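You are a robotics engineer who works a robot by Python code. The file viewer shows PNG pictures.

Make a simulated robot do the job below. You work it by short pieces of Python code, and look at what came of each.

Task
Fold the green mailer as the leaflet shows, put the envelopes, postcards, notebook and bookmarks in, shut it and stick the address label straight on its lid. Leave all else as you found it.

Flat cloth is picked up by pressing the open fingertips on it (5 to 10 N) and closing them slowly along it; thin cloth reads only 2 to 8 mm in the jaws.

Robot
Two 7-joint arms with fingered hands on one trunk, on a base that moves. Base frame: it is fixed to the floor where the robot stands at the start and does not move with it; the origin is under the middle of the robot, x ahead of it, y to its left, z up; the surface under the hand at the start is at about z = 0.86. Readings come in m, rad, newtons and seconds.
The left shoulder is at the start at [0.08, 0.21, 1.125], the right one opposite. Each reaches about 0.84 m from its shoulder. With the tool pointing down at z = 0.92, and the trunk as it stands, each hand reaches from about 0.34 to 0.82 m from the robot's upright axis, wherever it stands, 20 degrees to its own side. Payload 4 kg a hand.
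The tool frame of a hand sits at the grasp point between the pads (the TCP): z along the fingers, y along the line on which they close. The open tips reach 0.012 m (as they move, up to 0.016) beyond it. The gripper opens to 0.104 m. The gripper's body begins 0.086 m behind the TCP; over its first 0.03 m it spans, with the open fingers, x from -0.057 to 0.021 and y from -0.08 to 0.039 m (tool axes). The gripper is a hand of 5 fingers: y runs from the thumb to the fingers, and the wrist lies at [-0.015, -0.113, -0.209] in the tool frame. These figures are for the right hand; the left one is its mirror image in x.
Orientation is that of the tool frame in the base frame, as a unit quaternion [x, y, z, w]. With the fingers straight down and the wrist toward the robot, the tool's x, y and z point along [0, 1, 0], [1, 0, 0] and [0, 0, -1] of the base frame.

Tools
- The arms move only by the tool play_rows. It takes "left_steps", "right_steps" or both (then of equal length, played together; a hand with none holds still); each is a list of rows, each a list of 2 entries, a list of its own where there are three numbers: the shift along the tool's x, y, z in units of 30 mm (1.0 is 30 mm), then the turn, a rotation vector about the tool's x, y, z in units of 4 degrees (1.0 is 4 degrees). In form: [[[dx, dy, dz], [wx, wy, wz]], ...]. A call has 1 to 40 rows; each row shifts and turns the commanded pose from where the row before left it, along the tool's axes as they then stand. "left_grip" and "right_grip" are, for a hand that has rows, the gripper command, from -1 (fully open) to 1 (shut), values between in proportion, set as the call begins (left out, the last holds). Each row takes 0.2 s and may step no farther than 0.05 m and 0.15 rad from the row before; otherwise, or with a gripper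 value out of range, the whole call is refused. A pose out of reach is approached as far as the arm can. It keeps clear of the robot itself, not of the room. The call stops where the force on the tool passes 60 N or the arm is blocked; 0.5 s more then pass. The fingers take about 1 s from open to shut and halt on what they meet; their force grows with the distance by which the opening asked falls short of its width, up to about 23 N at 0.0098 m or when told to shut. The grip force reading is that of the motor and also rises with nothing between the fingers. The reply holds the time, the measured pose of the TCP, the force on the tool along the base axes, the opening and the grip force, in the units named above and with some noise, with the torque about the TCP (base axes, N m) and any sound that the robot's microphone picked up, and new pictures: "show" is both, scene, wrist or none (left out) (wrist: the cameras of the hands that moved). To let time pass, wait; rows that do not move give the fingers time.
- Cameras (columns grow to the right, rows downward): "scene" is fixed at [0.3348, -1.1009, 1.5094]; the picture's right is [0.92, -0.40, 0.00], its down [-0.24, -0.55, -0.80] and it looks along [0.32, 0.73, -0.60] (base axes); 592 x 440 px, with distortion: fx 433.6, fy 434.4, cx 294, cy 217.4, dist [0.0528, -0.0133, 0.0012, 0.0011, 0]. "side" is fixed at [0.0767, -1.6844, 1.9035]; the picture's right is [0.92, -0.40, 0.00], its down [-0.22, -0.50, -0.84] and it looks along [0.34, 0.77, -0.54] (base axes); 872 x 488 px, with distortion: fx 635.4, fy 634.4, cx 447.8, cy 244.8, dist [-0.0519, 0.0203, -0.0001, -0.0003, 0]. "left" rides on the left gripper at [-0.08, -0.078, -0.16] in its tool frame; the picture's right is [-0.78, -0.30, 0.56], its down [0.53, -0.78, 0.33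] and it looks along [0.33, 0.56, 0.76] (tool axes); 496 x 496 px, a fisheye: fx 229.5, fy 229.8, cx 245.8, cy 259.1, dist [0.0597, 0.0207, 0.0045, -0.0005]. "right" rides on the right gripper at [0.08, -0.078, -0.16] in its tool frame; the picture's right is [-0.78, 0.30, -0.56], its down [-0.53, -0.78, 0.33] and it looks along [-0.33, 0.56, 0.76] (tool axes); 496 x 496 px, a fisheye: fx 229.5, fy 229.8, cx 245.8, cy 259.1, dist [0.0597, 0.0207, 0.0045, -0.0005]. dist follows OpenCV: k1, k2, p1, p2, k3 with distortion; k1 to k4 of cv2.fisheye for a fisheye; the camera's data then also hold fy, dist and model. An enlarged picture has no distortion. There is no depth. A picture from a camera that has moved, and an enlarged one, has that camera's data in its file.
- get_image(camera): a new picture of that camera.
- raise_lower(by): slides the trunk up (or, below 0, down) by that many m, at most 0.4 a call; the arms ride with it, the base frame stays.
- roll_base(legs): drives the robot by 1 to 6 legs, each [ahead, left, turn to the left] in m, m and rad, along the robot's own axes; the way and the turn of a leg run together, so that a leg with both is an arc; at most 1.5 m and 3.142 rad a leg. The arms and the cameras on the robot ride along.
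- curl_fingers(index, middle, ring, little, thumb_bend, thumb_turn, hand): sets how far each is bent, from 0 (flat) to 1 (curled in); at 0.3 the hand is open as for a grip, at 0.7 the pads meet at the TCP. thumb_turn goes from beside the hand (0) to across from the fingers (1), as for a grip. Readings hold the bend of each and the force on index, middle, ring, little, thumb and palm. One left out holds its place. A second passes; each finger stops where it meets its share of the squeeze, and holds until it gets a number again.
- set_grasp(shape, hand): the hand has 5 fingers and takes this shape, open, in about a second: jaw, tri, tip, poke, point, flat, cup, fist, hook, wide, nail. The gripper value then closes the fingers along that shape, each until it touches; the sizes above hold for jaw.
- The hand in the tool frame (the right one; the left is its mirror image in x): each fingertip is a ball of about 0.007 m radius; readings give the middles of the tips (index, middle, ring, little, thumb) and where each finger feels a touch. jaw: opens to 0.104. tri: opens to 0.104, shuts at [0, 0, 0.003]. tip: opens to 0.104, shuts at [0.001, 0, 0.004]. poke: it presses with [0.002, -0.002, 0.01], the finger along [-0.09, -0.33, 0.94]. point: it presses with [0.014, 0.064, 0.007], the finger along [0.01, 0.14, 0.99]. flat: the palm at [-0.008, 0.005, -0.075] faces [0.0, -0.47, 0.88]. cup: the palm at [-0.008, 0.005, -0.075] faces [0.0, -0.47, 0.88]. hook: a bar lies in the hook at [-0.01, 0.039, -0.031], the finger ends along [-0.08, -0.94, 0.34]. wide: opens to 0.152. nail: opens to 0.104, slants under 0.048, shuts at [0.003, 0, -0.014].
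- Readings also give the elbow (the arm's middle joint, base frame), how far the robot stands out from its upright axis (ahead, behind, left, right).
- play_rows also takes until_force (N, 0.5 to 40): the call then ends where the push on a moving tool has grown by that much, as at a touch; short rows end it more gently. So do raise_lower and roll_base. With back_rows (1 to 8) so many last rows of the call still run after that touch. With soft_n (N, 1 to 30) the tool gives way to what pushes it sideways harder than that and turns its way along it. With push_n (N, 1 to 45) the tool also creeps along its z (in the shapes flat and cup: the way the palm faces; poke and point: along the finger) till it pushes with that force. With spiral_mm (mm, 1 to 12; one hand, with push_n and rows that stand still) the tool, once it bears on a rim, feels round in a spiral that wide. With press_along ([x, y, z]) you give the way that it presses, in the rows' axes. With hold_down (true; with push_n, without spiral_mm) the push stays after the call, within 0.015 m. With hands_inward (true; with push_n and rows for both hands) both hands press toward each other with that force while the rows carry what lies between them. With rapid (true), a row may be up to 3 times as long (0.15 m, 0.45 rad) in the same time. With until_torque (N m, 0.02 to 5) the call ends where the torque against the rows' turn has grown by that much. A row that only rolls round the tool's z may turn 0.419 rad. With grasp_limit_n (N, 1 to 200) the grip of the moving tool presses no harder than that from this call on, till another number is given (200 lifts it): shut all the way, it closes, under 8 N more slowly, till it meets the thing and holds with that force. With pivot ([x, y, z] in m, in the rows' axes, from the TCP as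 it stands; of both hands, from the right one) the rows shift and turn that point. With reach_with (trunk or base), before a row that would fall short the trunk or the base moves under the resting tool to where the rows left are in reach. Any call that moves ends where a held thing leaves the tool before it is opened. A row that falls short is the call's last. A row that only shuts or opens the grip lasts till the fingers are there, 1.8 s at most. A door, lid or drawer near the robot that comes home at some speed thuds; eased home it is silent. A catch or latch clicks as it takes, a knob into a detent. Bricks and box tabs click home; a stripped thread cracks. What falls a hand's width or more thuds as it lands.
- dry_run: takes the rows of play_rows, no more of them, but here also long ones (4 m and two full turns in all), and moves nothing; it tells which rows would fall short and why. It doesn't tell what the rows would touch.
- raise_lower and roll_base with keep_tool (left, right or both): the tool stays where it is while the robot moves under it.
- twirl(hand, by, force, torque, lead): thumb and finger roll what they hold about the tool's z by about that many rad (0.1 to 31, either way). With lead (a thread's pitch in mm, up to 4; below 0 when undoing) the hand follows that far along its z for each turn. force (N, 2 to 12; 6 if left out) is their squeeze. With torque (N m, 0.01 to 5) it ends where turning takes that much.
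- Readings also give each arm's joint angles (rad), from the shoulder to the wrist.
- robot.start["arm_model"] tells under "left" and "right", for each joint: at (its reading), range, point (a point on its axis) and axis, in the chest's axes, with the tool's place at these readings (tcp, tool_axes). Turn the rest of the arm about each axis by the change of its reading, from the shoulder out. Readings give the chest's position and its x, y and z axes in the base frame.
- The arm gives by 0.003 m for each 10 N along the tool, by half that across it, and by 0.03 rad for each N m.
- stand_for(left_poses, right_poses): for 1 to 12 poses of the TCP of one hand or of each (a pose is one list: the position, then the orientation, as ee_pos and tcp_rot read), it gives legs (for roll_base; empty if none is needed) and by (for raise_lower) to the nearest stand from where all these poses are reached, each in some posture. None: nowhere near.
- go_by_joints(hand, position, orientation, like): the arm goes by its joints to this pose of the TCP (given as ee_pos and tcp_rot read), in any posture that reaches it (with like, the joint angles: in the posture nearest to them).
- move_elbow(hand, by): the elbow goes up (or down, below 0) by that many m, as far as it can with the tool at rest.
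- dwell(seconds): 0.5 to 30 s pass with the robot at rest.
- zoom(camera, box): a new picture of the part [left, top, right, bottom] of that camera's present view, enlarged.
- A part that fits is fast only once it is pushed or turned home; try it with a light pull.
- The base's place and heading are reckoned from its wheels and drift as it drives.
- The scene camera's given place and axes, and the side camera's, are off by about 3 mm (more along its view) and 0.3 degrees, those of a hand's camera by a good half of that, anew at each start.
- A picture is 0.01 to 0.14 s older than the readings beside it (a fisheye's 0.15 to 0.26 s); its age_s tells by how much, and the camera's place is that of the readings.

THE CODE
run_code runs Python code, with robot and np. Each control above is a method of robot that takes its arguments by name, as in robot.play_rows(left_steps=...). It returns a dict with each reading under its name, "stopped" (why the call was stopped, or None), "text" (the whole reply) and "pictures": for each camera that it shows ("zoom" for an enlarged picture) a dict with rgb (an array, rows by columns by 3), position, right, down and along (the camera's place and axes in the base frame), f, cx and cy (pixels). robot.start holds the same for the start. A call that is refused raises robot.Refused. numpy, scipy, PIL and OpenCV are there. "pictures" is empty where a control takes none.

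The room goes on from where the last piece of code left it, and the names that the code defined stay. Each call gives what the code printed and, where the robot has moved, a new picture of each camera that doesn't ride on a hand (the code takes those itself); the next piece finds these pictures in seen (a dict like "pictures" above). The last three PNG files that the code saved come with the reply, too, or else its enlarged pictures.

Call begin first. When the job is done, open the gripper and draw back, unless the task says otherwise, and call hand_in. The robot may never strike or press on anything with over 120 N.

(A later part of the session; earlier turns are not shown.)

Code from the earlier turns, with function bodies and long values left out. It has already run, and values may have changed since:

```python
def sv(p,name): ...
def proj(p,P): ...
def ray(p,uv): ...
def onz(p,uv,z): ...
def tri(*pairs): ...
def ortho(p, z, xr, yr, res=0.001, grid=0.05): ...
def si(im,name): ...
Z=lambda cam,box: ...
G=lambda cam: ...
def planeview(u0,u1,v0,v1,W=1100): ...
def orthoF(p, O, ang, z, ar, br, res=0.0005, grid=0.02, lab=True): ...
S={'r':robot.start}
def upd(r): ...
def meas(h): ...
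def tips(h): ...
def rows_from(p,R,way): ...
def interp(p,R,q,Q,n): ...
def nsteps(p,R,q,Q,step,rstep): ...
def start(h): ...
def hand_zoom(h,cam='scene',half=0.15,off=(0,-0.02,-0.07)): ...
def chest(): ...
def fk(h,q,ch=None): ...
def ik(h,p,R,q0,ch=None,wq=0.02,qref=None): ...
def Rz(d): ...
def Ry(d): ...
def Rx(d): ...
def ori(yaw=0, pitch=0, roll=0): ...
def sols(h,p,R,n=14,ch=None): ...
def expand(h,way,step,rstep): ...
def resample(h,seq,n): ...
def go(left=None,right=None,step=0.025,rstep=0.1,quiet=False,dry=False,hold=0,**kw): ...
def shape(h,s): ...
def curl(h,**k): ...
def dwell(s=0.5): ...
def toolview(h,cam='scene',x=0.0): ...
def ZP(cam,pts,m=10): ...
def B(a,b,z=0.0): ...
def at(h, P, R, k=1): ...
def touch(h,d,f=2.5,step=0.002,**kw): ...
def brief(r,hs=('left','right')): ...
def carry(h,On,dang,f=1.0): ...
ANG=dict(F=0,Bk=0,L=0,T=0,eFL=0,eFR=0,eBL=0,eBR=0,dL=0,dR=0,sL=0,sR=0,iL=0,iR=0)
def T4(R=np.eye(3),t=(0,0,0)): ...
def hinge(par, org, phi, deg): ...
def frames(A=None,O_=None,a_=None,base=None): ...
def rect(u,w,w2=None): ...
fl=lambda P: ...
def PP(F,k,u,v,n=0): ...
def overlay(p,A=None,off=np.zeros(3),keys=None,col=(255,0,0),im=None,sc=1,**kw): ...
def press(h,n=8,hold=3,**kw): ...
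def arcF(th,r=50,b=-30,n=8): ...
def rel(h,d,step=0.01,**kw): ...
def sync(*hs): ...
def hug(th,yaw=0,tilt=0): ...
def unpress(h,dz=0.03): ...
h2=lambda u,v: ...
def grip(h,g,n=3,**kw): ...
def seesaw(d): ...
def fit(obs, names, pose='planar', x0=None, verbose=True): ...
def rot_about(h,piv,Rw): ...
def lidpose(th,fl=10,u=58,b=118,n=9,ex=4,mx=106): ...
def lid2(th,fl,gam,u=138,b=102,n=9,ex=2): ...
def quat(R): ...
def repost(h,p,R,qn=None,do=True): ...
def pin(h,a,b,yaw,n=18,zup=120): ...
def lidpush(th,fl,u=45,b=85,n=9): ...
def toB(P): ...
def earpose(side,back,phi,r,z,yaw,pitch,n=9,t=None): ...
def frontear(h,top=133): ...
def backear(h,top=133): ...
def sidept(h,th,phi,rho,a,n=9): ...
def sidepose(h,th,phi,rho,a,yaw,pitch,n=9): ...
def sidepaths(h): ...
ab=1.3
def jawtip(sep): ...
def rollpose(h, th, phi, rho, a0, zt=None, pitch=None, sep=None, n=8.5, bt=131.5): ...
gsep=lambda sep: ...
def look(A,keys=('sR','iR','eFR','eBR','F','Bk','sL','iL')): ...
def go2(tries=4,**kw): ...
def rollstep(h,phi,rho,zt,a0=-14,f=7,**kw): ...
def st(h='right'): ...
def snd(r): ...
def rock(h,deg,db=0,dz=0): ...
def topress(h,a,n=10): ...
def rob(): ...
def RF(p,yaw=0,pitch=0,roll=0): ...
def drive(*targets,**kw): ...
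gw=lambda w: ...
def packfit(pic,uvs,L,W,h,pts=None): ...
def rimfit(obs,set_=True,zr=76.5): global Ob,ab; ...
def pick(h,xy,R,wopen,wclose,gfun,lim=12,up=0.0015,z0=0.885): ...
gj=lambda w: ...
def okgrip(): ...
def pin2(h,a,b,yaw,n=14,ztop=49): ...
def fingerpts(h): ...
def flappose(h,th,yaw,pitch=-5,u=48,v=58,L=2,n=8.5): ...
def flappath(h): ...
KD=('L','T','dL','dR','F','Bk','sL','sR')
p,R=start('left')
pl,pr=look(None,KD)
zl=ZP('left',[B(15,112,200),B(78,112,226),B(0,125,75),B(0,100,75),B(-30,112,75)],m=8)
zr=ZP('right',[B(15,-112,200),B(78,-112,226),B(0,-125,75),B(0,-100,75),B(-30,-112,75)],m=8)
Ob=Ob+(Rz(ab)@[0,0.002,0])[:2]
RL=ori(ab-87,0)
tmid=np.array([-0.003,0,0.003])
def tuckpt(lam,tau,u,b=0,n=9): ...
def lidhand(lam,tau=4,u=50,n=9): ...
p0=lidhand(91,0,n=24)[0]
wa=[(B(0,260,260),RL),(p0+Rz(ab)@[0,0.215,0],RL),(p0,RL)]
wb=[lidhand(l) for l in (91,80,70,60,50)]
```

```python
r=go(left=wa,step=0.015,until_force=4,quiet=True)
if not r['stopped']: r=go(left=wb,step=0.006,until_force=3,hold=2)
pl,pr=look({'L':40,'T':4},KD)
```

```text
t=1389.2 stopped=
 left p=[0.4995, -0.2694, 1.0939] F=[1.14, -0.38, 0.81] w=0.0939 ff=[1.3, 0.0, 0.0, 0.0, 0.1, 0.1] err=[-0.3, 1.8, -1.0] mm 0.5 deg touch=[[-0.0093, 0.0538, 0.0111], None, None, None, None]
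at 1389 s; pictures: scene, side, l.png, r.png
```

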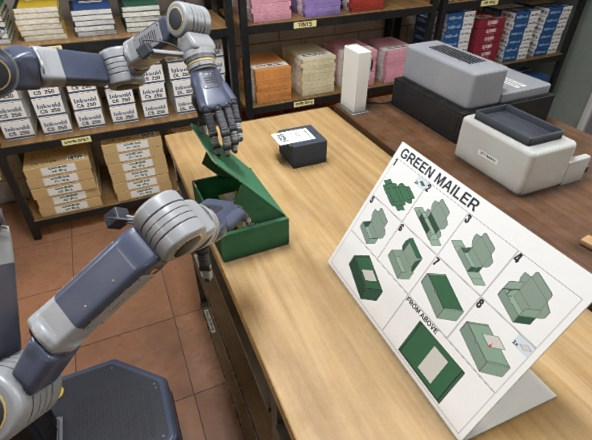

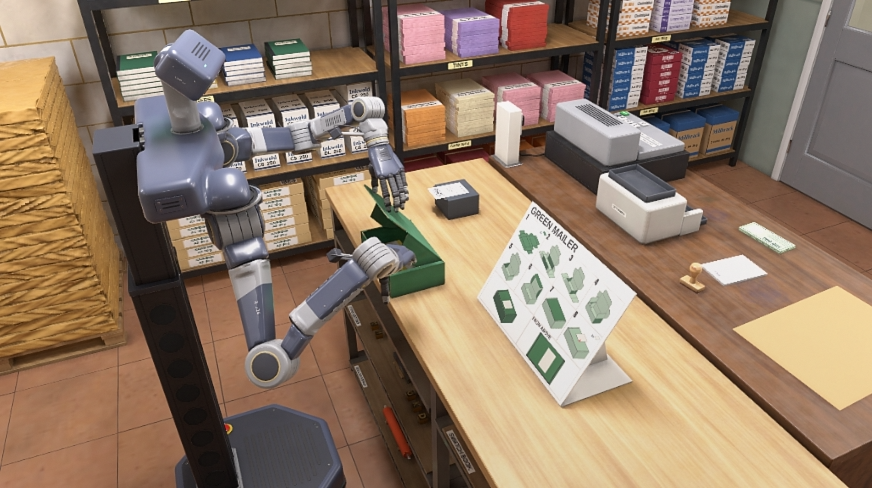

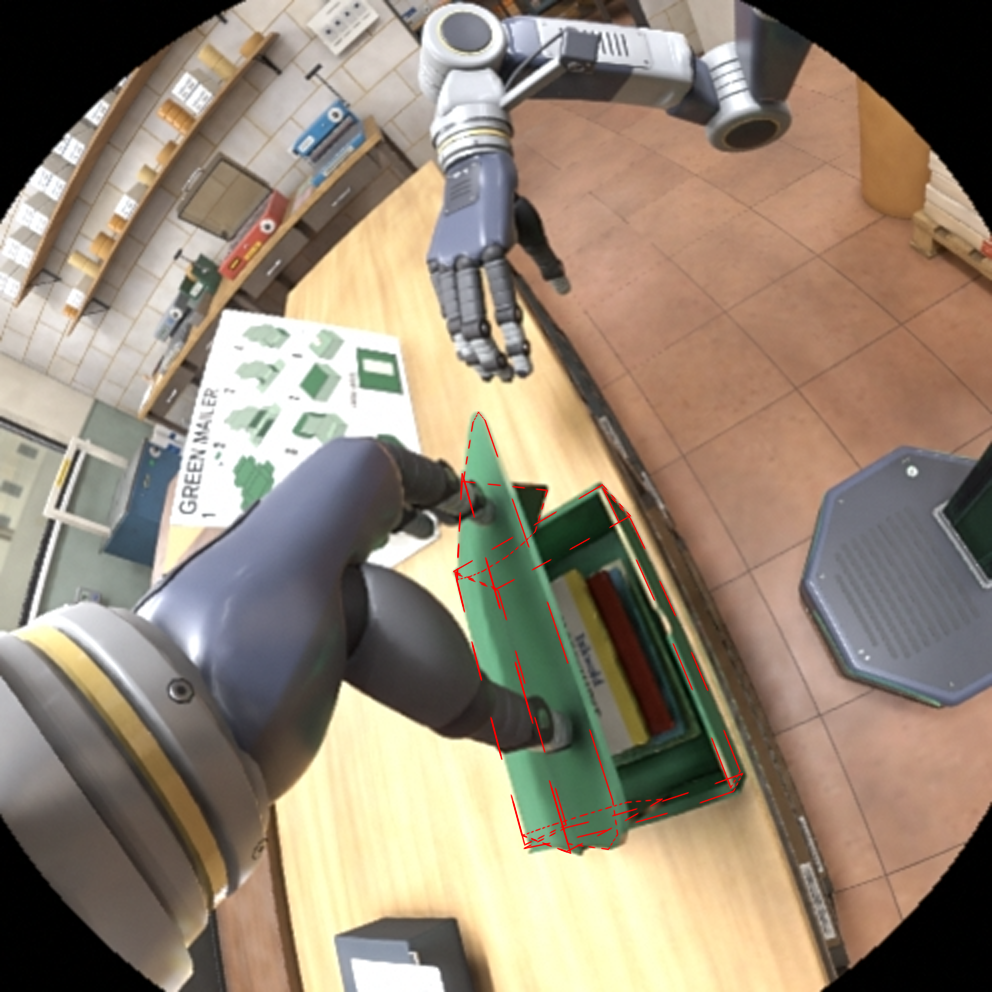

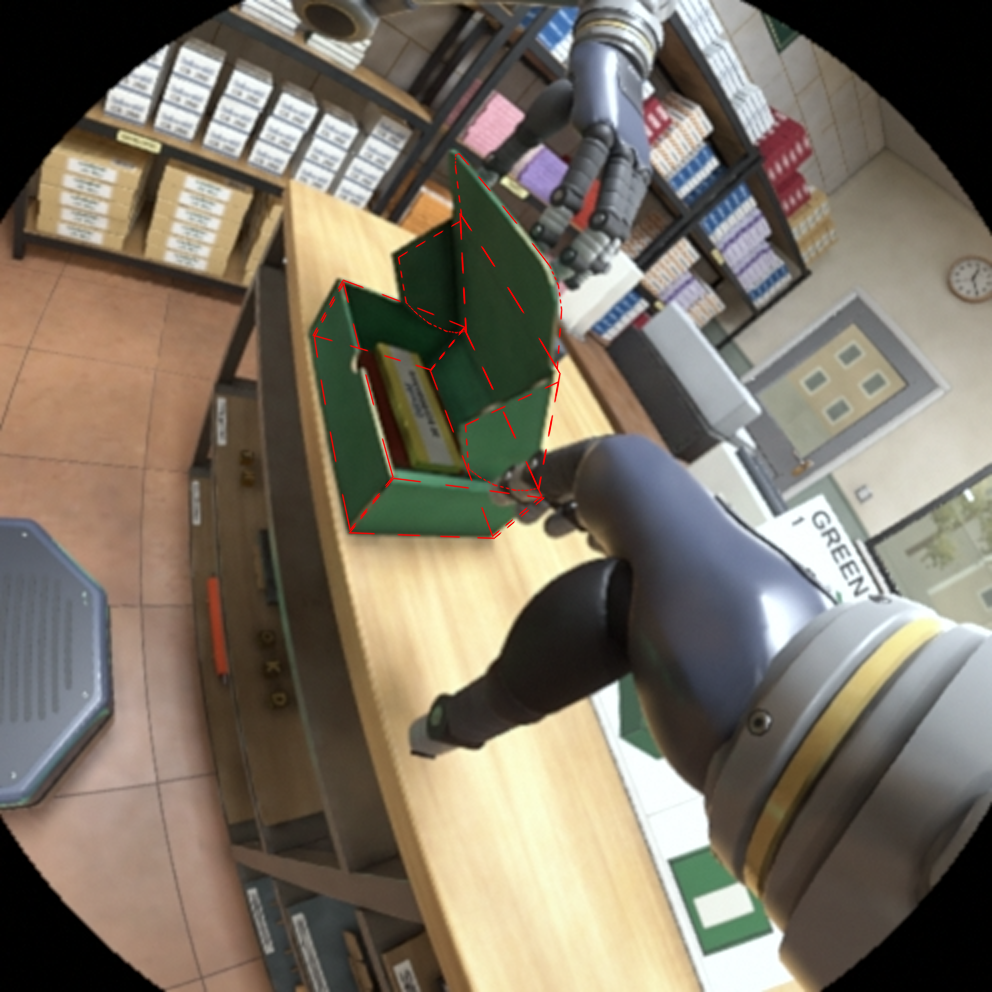

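```python
r=go(left=[lidhand(l) for l in (40,30,20)],step=0.006,until_force=2.5,hold=2)
if not r['stopped']: r=go(left=[lidhand(l,tau=3) for l in (10,2.5)],step=0.004,until_force=2.5,hold=2)
r=dwell(3); brief(r,['left'])
pl,pr=look({'L':87.5,'T':3},KD)
z=ZP('left',[B(-85,-125,75),B(-60,-100,75),B(-140,-100,75)],m=6); sv(z,'z.png')
```

```text
t=1396.5 stopped=
 left p=[0.4382, -0.2691, 1.0104] F=[0.29, 0.62, 0.7] w=0.0956 ff=[0.5, 0.0, 0.1, 0.1, 0.2, 0.1] err=[0.6, 0.4, -0.7] mm 0.5 deg touch=[[-0.0075, 0.0596, 0.0088], None, None, None, None]
t=1401.2 stopped=
 left p=[0.425, -0.2683, 0.9519] F=[-0.11, 0.07, 0.77] w=0.1032 ff=[0.0, 0.7, 0.0, 0.0, 0.0, 0.1] err=[0.8, 0.8, -0.2] mm 0.4 deg touch=[None, [0.0146, 0.0616, 0.0113], None, None, None]
t=1404.2 stopped=
 left p=[0.4251, -0.2685, 0.9518] F=[-0.09, -0.13, 0.85] w=0.1031 ff=[0.1, 0.5, 0.1, 0.0, 0.1, 0.0] err=[0.9, 0.6, -0.3] mm 0.4 deg touch=[None, [0.0133, 0.0618, 0.0122], None, None, None]
at 1405 s; pictures: scene, side, l.png, r.png, z.png
```

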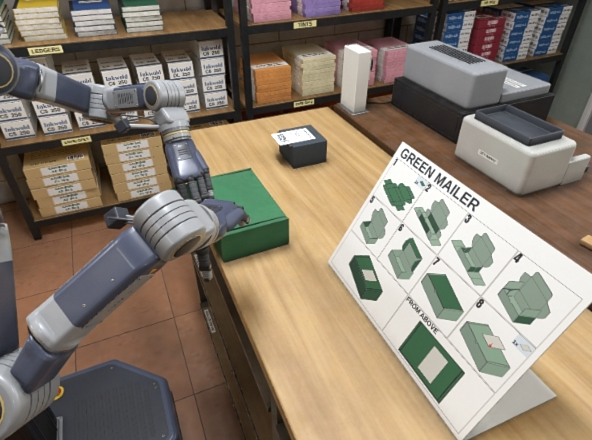

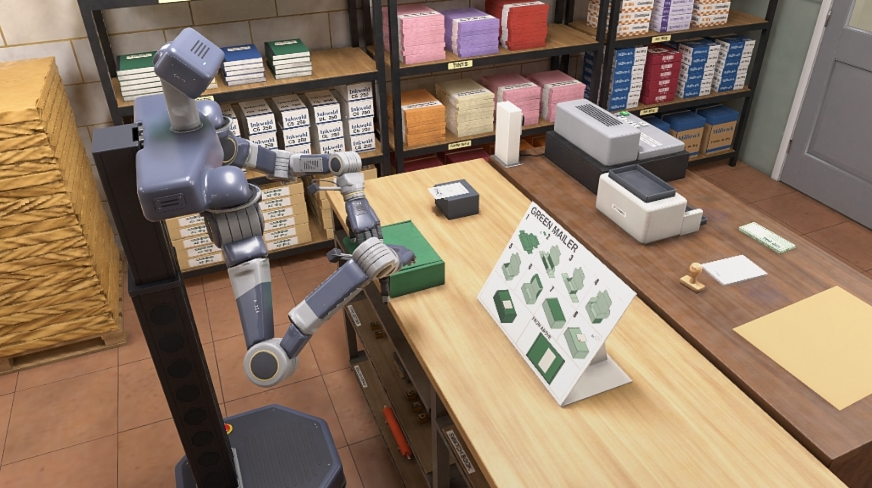

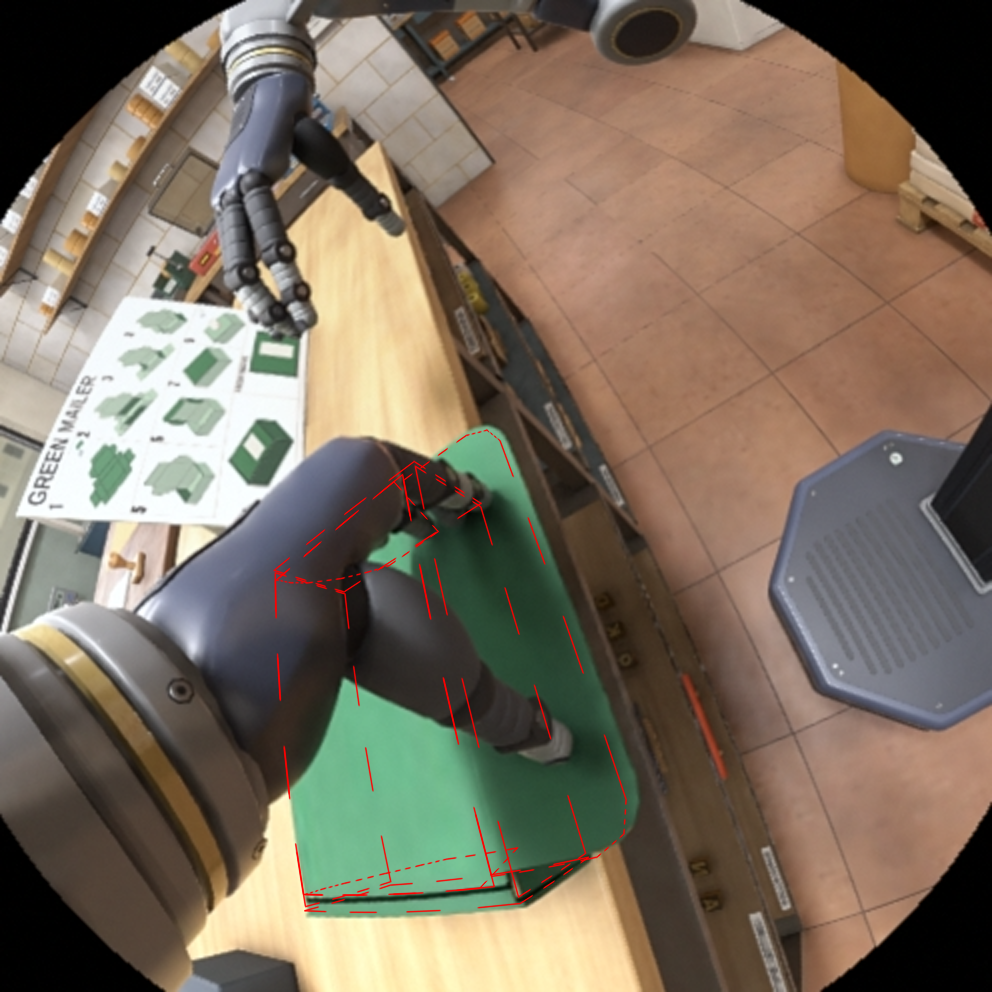

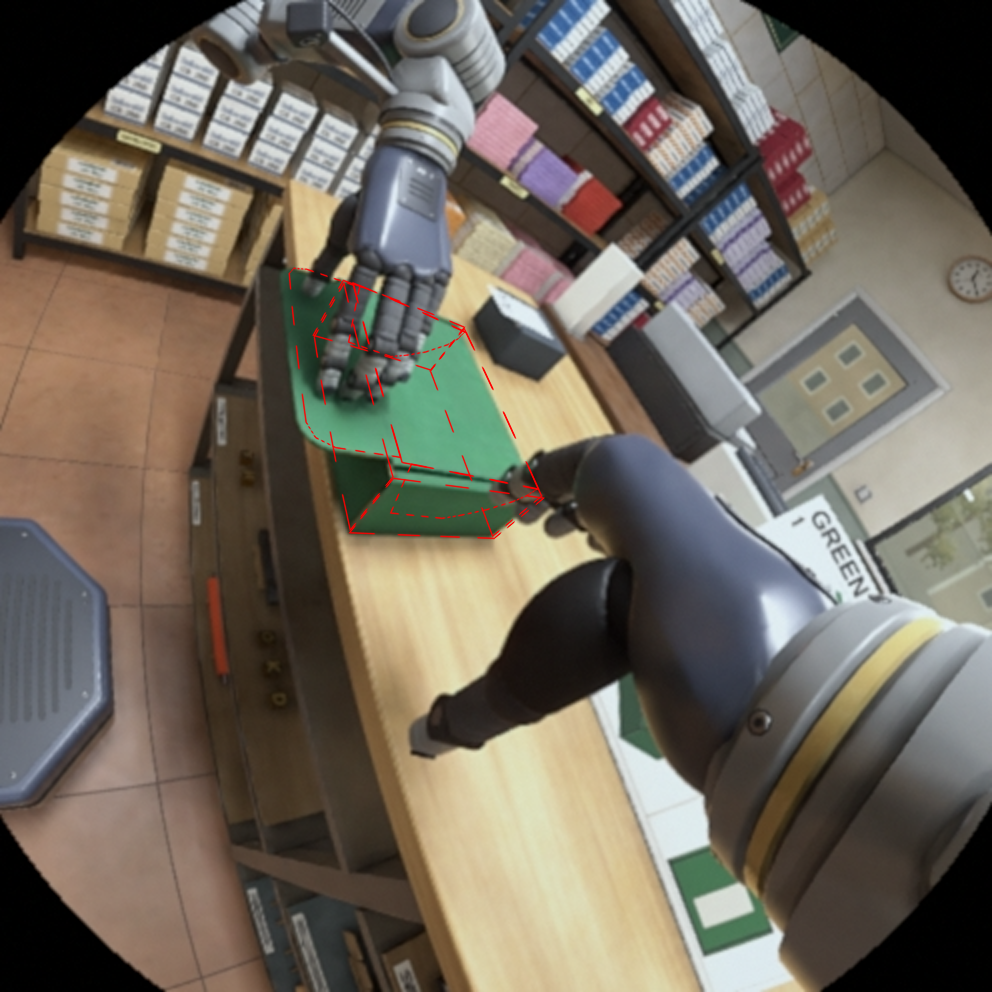

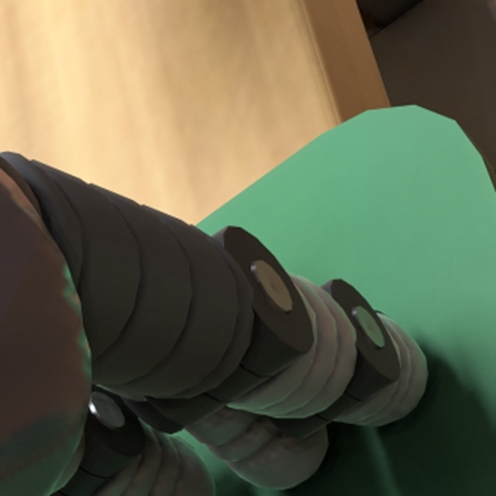

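```python
go(left=[lidhand(l) for l in (15,30,42)],step=0.01,quiet=True)
go(left=[(B(-20,0,230),RL),(B(55,0,150),RL)],step=0.015,quiet=True,hold=2)
pl,pr=look({'L':62,'T':0},KD)
RT=ori(ab+42,33); tth=np.array(S['r']['right_fingertips'][4]); print(tth,S['r']['right_width'])
def thumbpose(lam,tau,u,b=0,n=9.5): return at('right',tuckpt(lam,tau,u,b,n),RT,tth)
W=[thumbpose(*a) for a in ((40,0,58),(20,0,58),(0,0,58),(1.5,30,58),(5,60,57),(9,70,55),(16,80,54),(24,90,53),(30,100,52),(30,105,52),(22,105,52))]
for p,R in W: print(np.round(toB(p+R@tth)),np.round(toB(p+R@[-0.011,0.059,0.004])),np.round(toB(p+R@[-0.043,0.057,-0.019])))
go(right=W,dry=True)
```

```text
[ 0.0001 -0.0604  0.0022] 0.0967
[-76.   0. 216.] [  7.  59. 279.] [ 17.  26. 297.]
[-115.    0.  154.] [-33.  59. 218.] [-22.  26. 236.]
[-131.    0.   84.] [-48.  59. 147.] [-38.  26. 165.]
[-128.    0.   59.] [-46.  59. 122.] [-35.  26. 140.]
[-113.    0.   46.] [-30.  59. 109.] [-20.  26. 128.]
[-106.    0.   54.] [-24.  59. 118.] [-13.  26. 136.]
[-99.   0.  71.] [-17.  59. 135.] [ -6.  26. 153.]
[-90.   0.  91.] [ -8.  59. 154.] [  3.  26. 173.]
[-80.   0. 104.] [  3.  59. 167.] [ 14.  26. 186.]
[-75.   0. 102.] [  7.  59. 165.] [ 18.  26. 184.]
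[-78.   0.  80.] [  5.  59. 144.] [ 16.  26. 162.]
every row is in reach
right fingertips at the last pose, as now bent (base frame): [[0.539, -0.201, 1.002], [0.551, -0.214, 1.002], [0.561, -0.228, 1.004], [0.559, -0.247, 1.017], [0.467, -0.271, 0.939]]
at 1416 s; pictures: scene, side, l.png, r.png
```

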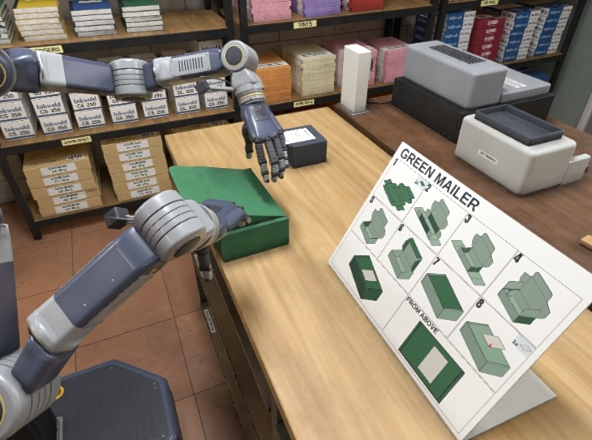

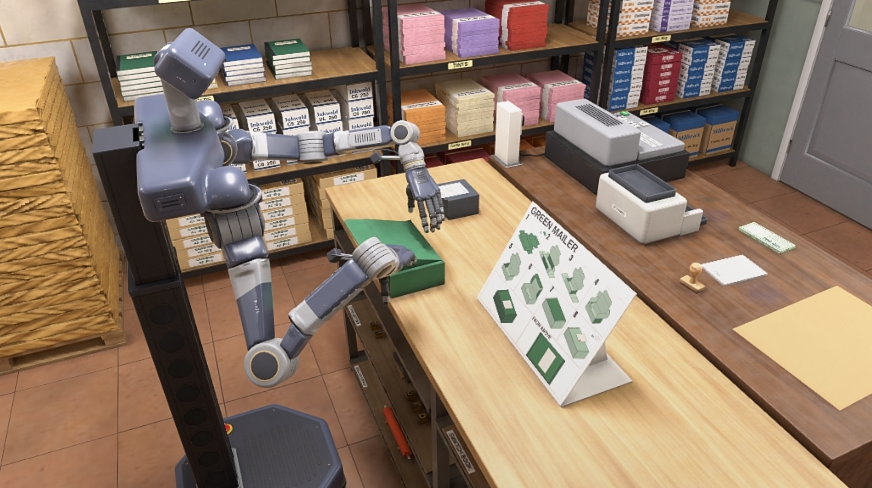

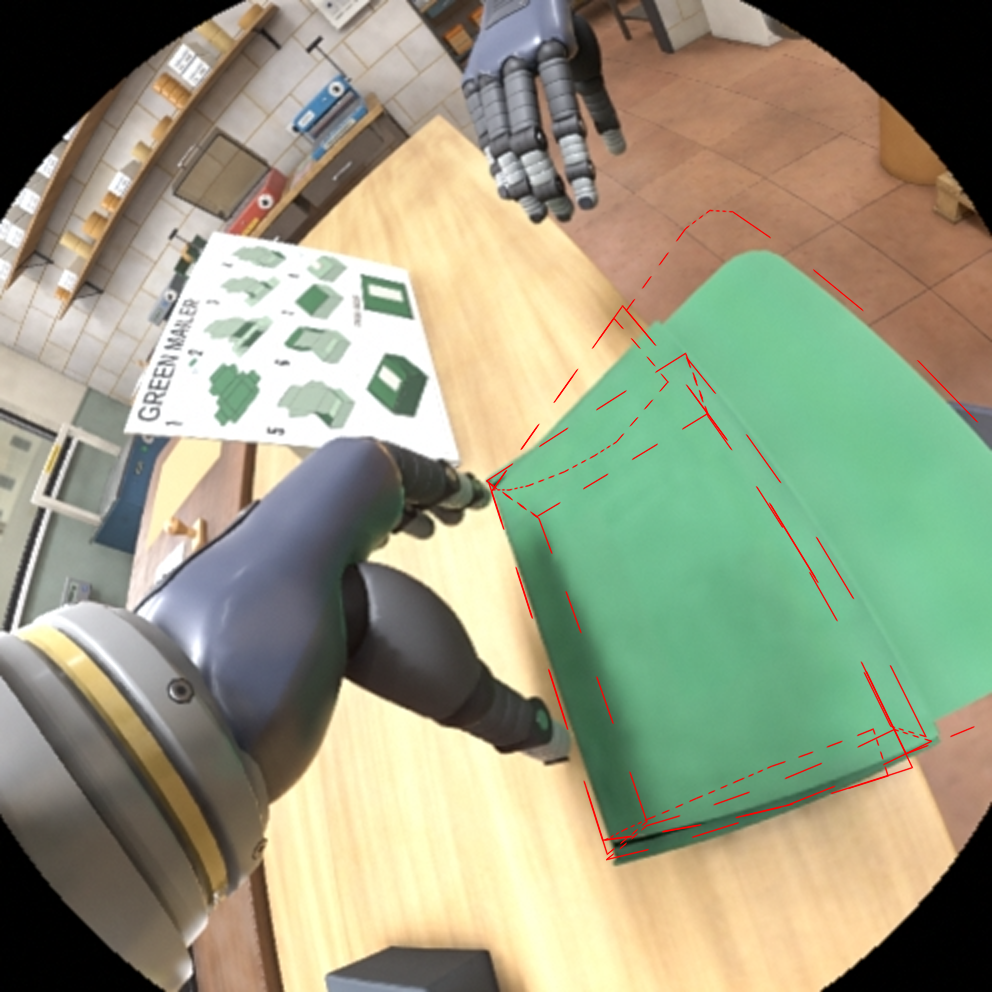

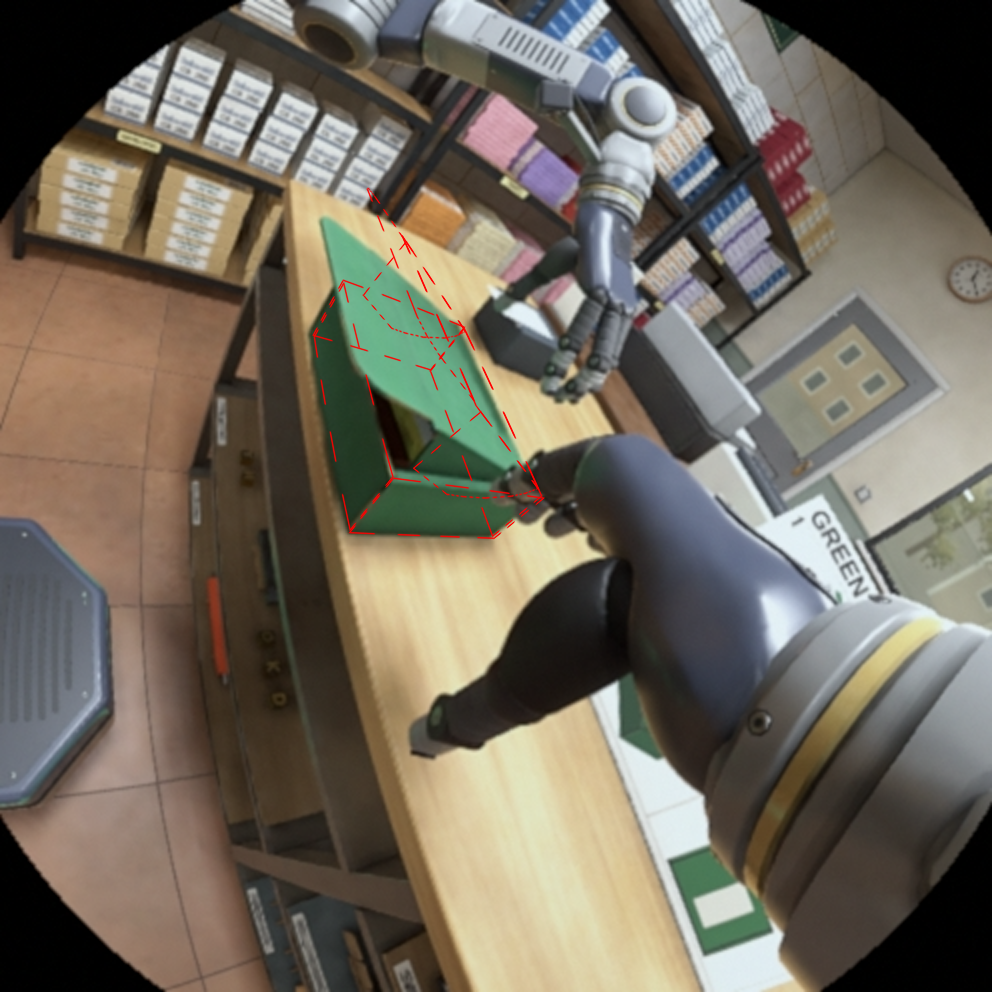

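```python
obs=[(pl,2,np.zeros(3),[('L',151,-111.5,661,321),('L',151,111.5,940,741),('sL',75.5,-79,615,865)])]
x,F=fit(obs,['L'],'none')
RL=ori(ab-87,0.8)
go(left=at('left',B(72,25,105),RL,tmid),step=0.01,quiet=True)
r=go(left=at('left',B(72,25,80),RL,tmid),step=0.002,until_force=2); print(np.round([toB(t) for t in tips('left')],1))
RT=ori(ab+34,33)
W=[thumbpose(*a) for a in ((27,0,58),(18,0,58),(1,0,58))]
p,R=W[0]
r=go(right=[(B(-130,-120,200),RT),(p+[-0.02,0,0.01],R),W[0]],step=0.015,until_force=4,quiet=True)
r=go(right=W[1:],step=0.005,until_force=3,hold=2); brief(r,['left'])
pl,pr=look({'L':89,'T':0},KD)
```

```text
pose [] {'L': 72.7} res [ -4.8   6.5 -18.3   0.9 -11.   -6.6]
t=1422.6 stopped=stopped in row 13 (left hand): the force on the tool changed by as much as 
 left p=[0.6207, -0.2485, 0.945] F=[0.6, 0.9, 0.6] w=0.0963 ff=[0.1, 0.0, 0.0, 0.0, 0.8, 0.0] touch=[None, None, None, None, [-0.0024, -0.0594, 0.0072]]
 stopped in row 13 (left hand): the force on the tool changed by as much as was asked; the commanded pose now lies on the row's line, as far along as the tool got
[[ 73.1 -31.5  83.4]
 [ 90.3 -32.1  82.1]
 [107.5 -31.5  86. ]
 [122.3 -27.  105.4]
 [ 72.2  86.6  83. ]]
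t=1441.0 stopped=
 right p=[0.4559, -0.2406, 0.9789] F=[-0.09, -0.19, 0.65] w=0.0929 ff=[0.0, 0.1, 0.1, 0.0, 0.6, 0.0] err=[0.8, 1.9, -3.0] mm 0.4 deg touch=[None, None, None, None, [0.0041, -0.0663, 0.0063]]
t=1441.0 stopped=
 left p=[0.6193, -0.2492, 0.9461] F=[-0.3, 0.03, 0.84] w=0.0938 ff=[0.1, 0.1, 0.0, 0.1, 1.3, 0.0] touch=[None, None, None, None, [-0.0054, -0.0584, 0.0086]]
at 1441 s; pictures: scene, side, l.png, r.png
```

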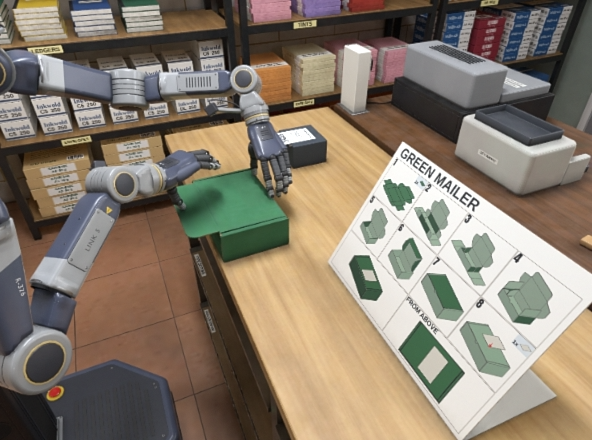

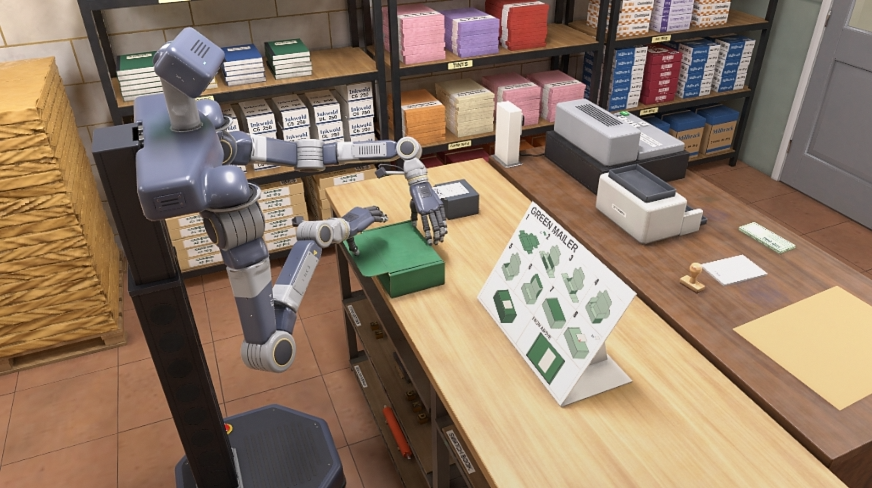

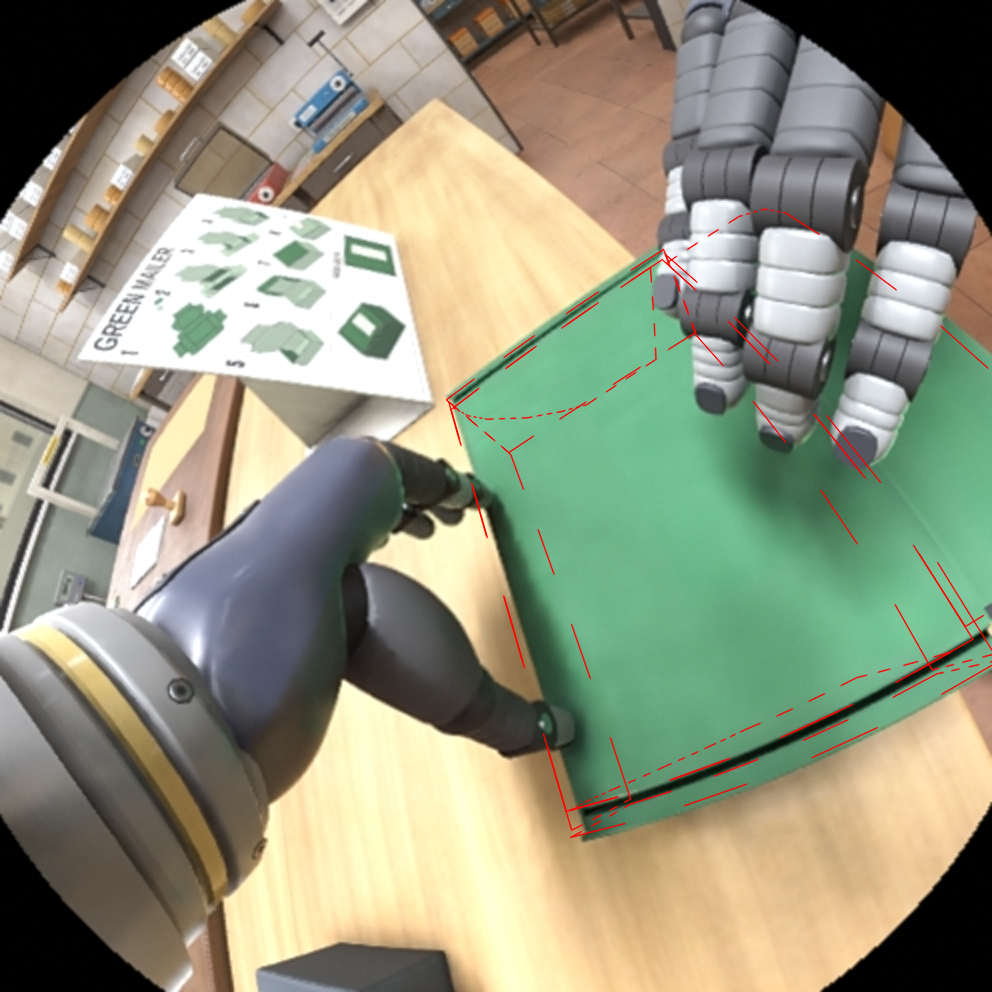

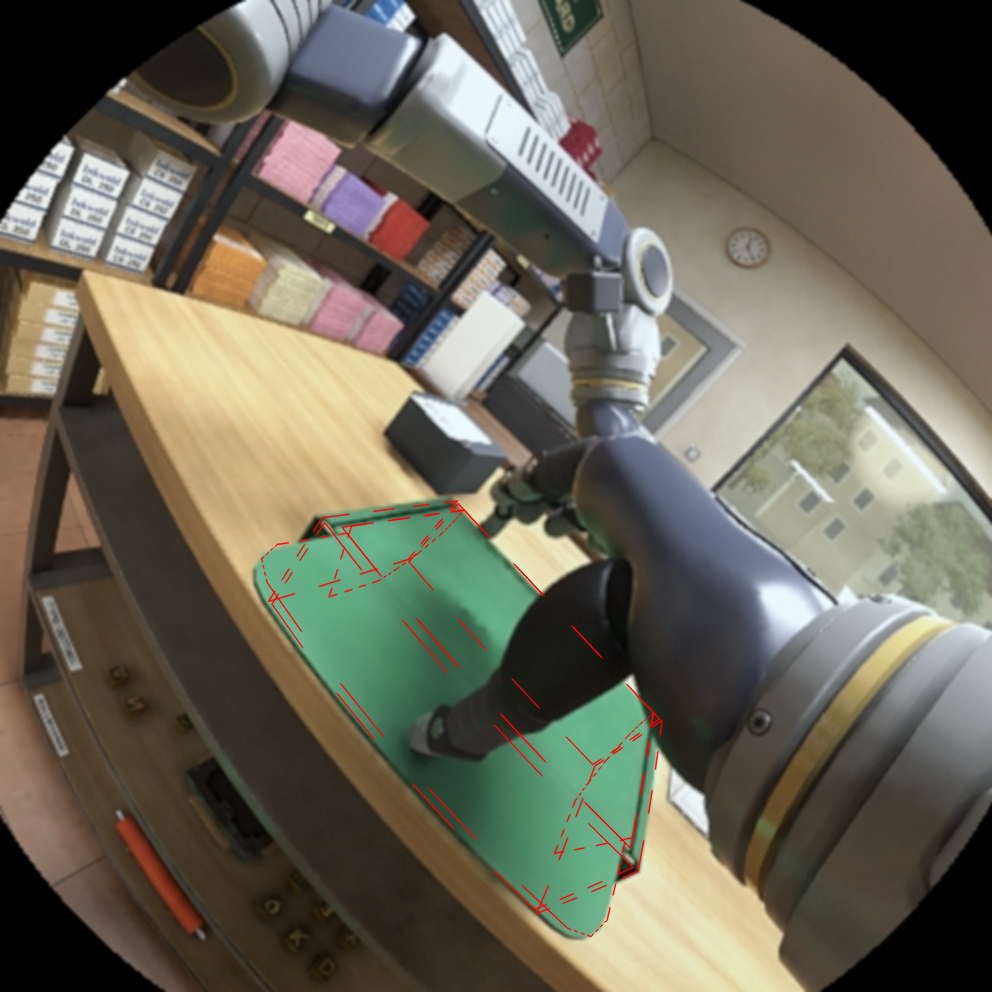

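```python
rimfit([(pl,2,{'BL':(581,840),'BR':(447,399),'FR':(662,250)}),(pr,2,{'FL':(317,517),'BL':(451,497),'FR':(638,872),'BR':(657,712)})],zr=75.5)
RT=ori(ab+34,33); sync('right')
W=[thumbpose(*a) for a in ((0.5,0,58),(1,15,58),(1.5,30,58),(3.3,50,57))]
r=go(right=W,step=0.003,until_force=9,hold=2); brief(r,['left'])
pl,pr=look({'L':86.7,'T':50},KD)
```

```text
rim [ 541.9 -271.4   -0.7] was [ 544.1 -272.6] -1.6 [ 0.5  4.1 -1.5  0.9 -0.3 -3.4 -0.8 -1.5  1.4  0.   2.7 -1.1  4.3  5.8]
t=1447.2 stopped=
 right p=[0.4612, -0.2434, 0.9466] F=[-1.94, -0.19, 7.49] w=0.0924 ff=[0.1, 0.0, 0.0, 0.1, 7.1, 0.1] err=[-3.3, -0.5, 4.1] mm 0.5 deg touch=[None, None, None, None, [-0.0027, -0.0608, 0.0085]]
t=1447.2 stopped=
 left p=[0.6191, -0.2491, 0.9461] F=[-0.04, 0.62, 0.33] w=0.0918 ff=[0.0, 0.0, 0.0, 0.0, 0.7, 0.0] touch=[None, None, None, None, [-0.0045, -0.0604, 0.0089]]
at 1447 s; pictures: scene, side, l.png, r.png
```

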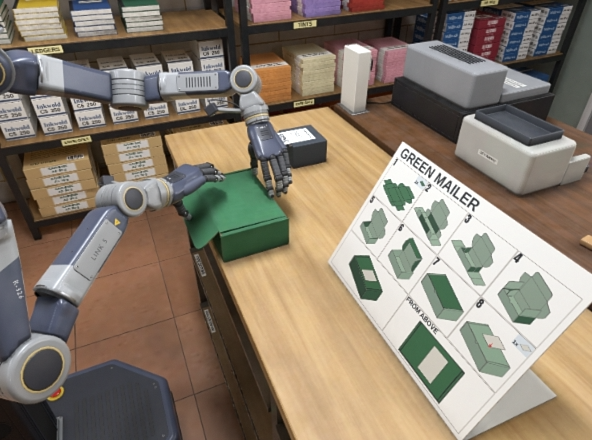

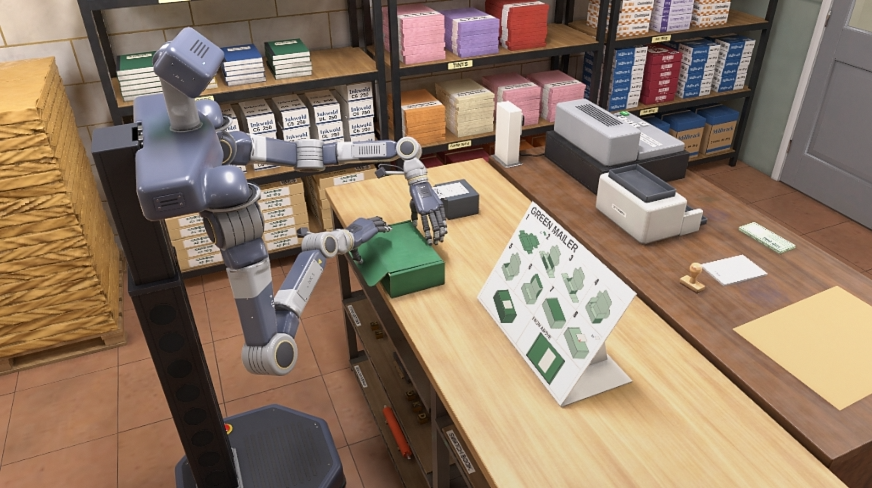

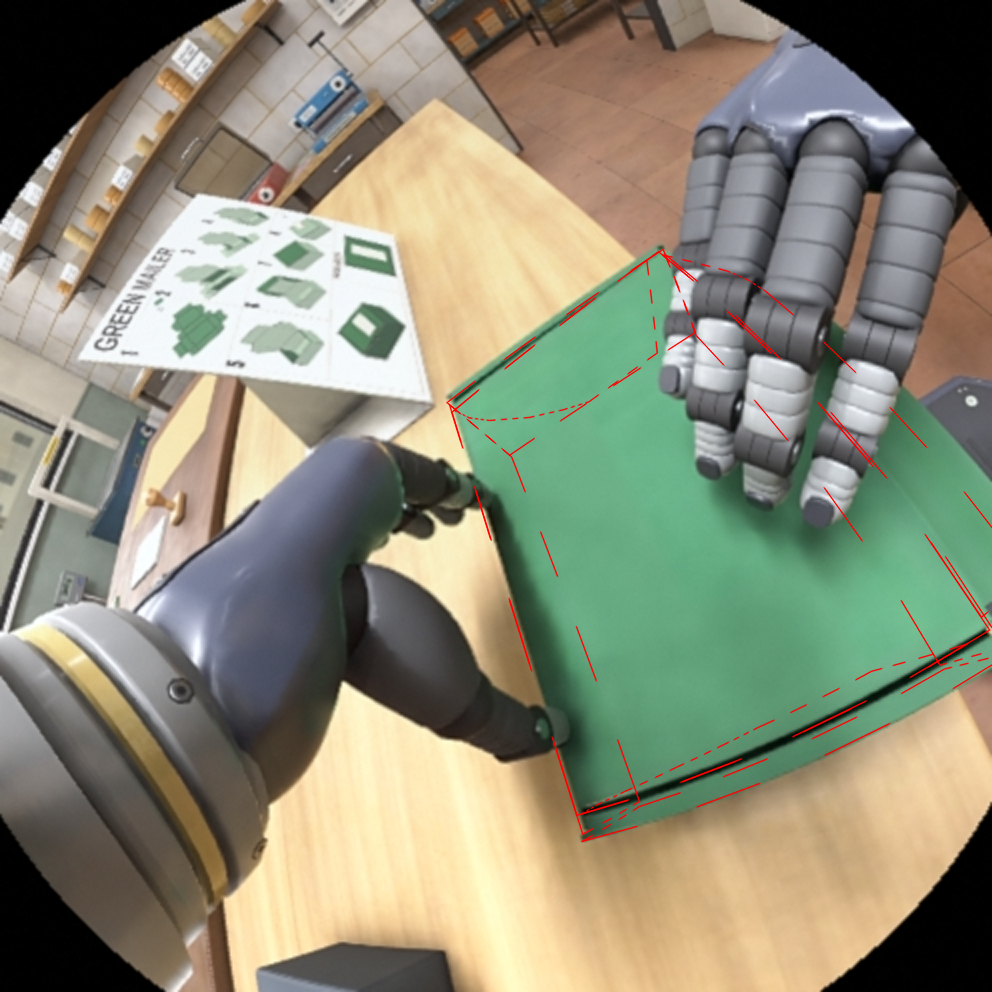

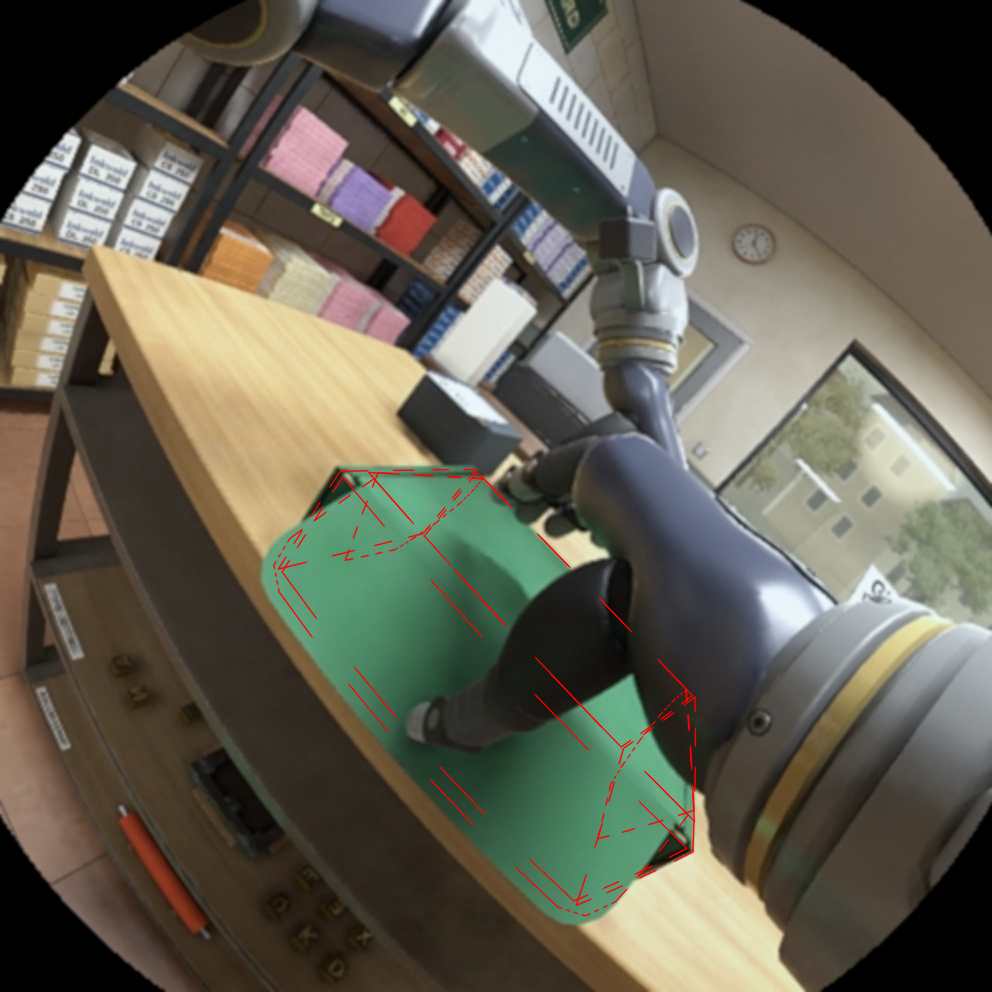

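```python
sync('left'); RL=ori(ab-87,0.8)
go(left=[at('left',B(76,25,94),RL,tmid),at('left',B(102,25,92),RL,tmid),at('left',B(102,25,60),RL,tmid)],step=0.006,quiet=True,until_force=3)
r=go(left=at('left',B(85,25,60),RL,tmid),step=0.0015,until_force=2); print(np.round([toB(t) for t in tips('left')],1))
r=dwell(0.5); brief(r)
pl=G('left'); pr=G('right')
z=ZP('right',[B(-85,-125,75),B(-60,-100,85),B(-125,-100,40)],m=8); sv(z,'z.png')
z=ZP('left',[B(-85,125,75),B(-40,100,85),B(-125,100,40)],m=8); sv(z,'z2.png')
```

```text
t=1456.0 stopped=
 left p=[0.6326, -0.2468, 0.9259] F=[1.4, -0.5, 0.3] w=0.0990 ff=[0.3, 0.0, 0.0, 0.0, 0.3, 0.0] err=[2.4, 0.4, 2.9] mm 0.4 deg touch=[[-0.0141, 0.0512, -0.0085], None, None, None, None]
[[ 87.3 -32.2  64. ]
 [104.4 -32.8  62.9]
 [121.6 -32.4  67. ]
 [136.2 -28.   86.6]
 [ 87.2  84.8  64.5]]
t=1456.6 stopped=
 left p=[0.6325, -0.2468, 0.9258] F=[0.37, -0.16, -0.02] w=0.0989 ff=[0.4, 0.0, 0.0, 0.0, 0.3, 0.0] err=[2.3, 0.4, 2.8] mm 0.4 deg touch=[[-0.0137, 0.0513, -0.0096], None, None, None, [-0.0081, -0.0525, -0.0107]]
 right p=[0.4627, -0.2435, 0.9446] F=[-1.6, -0.1, 4.05] w=0.0915 ff=[0.0, 0.0, 0.0, 0.0, 3.8, 0.0] err=[-1.8, -0.6, 2.1] mm 0.5 deg touch=[None, None, None, None, [-0.0058, -0.0608, 0.0081]]
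at 1457 s; pictures: scene, side, z.png, z2.png
```

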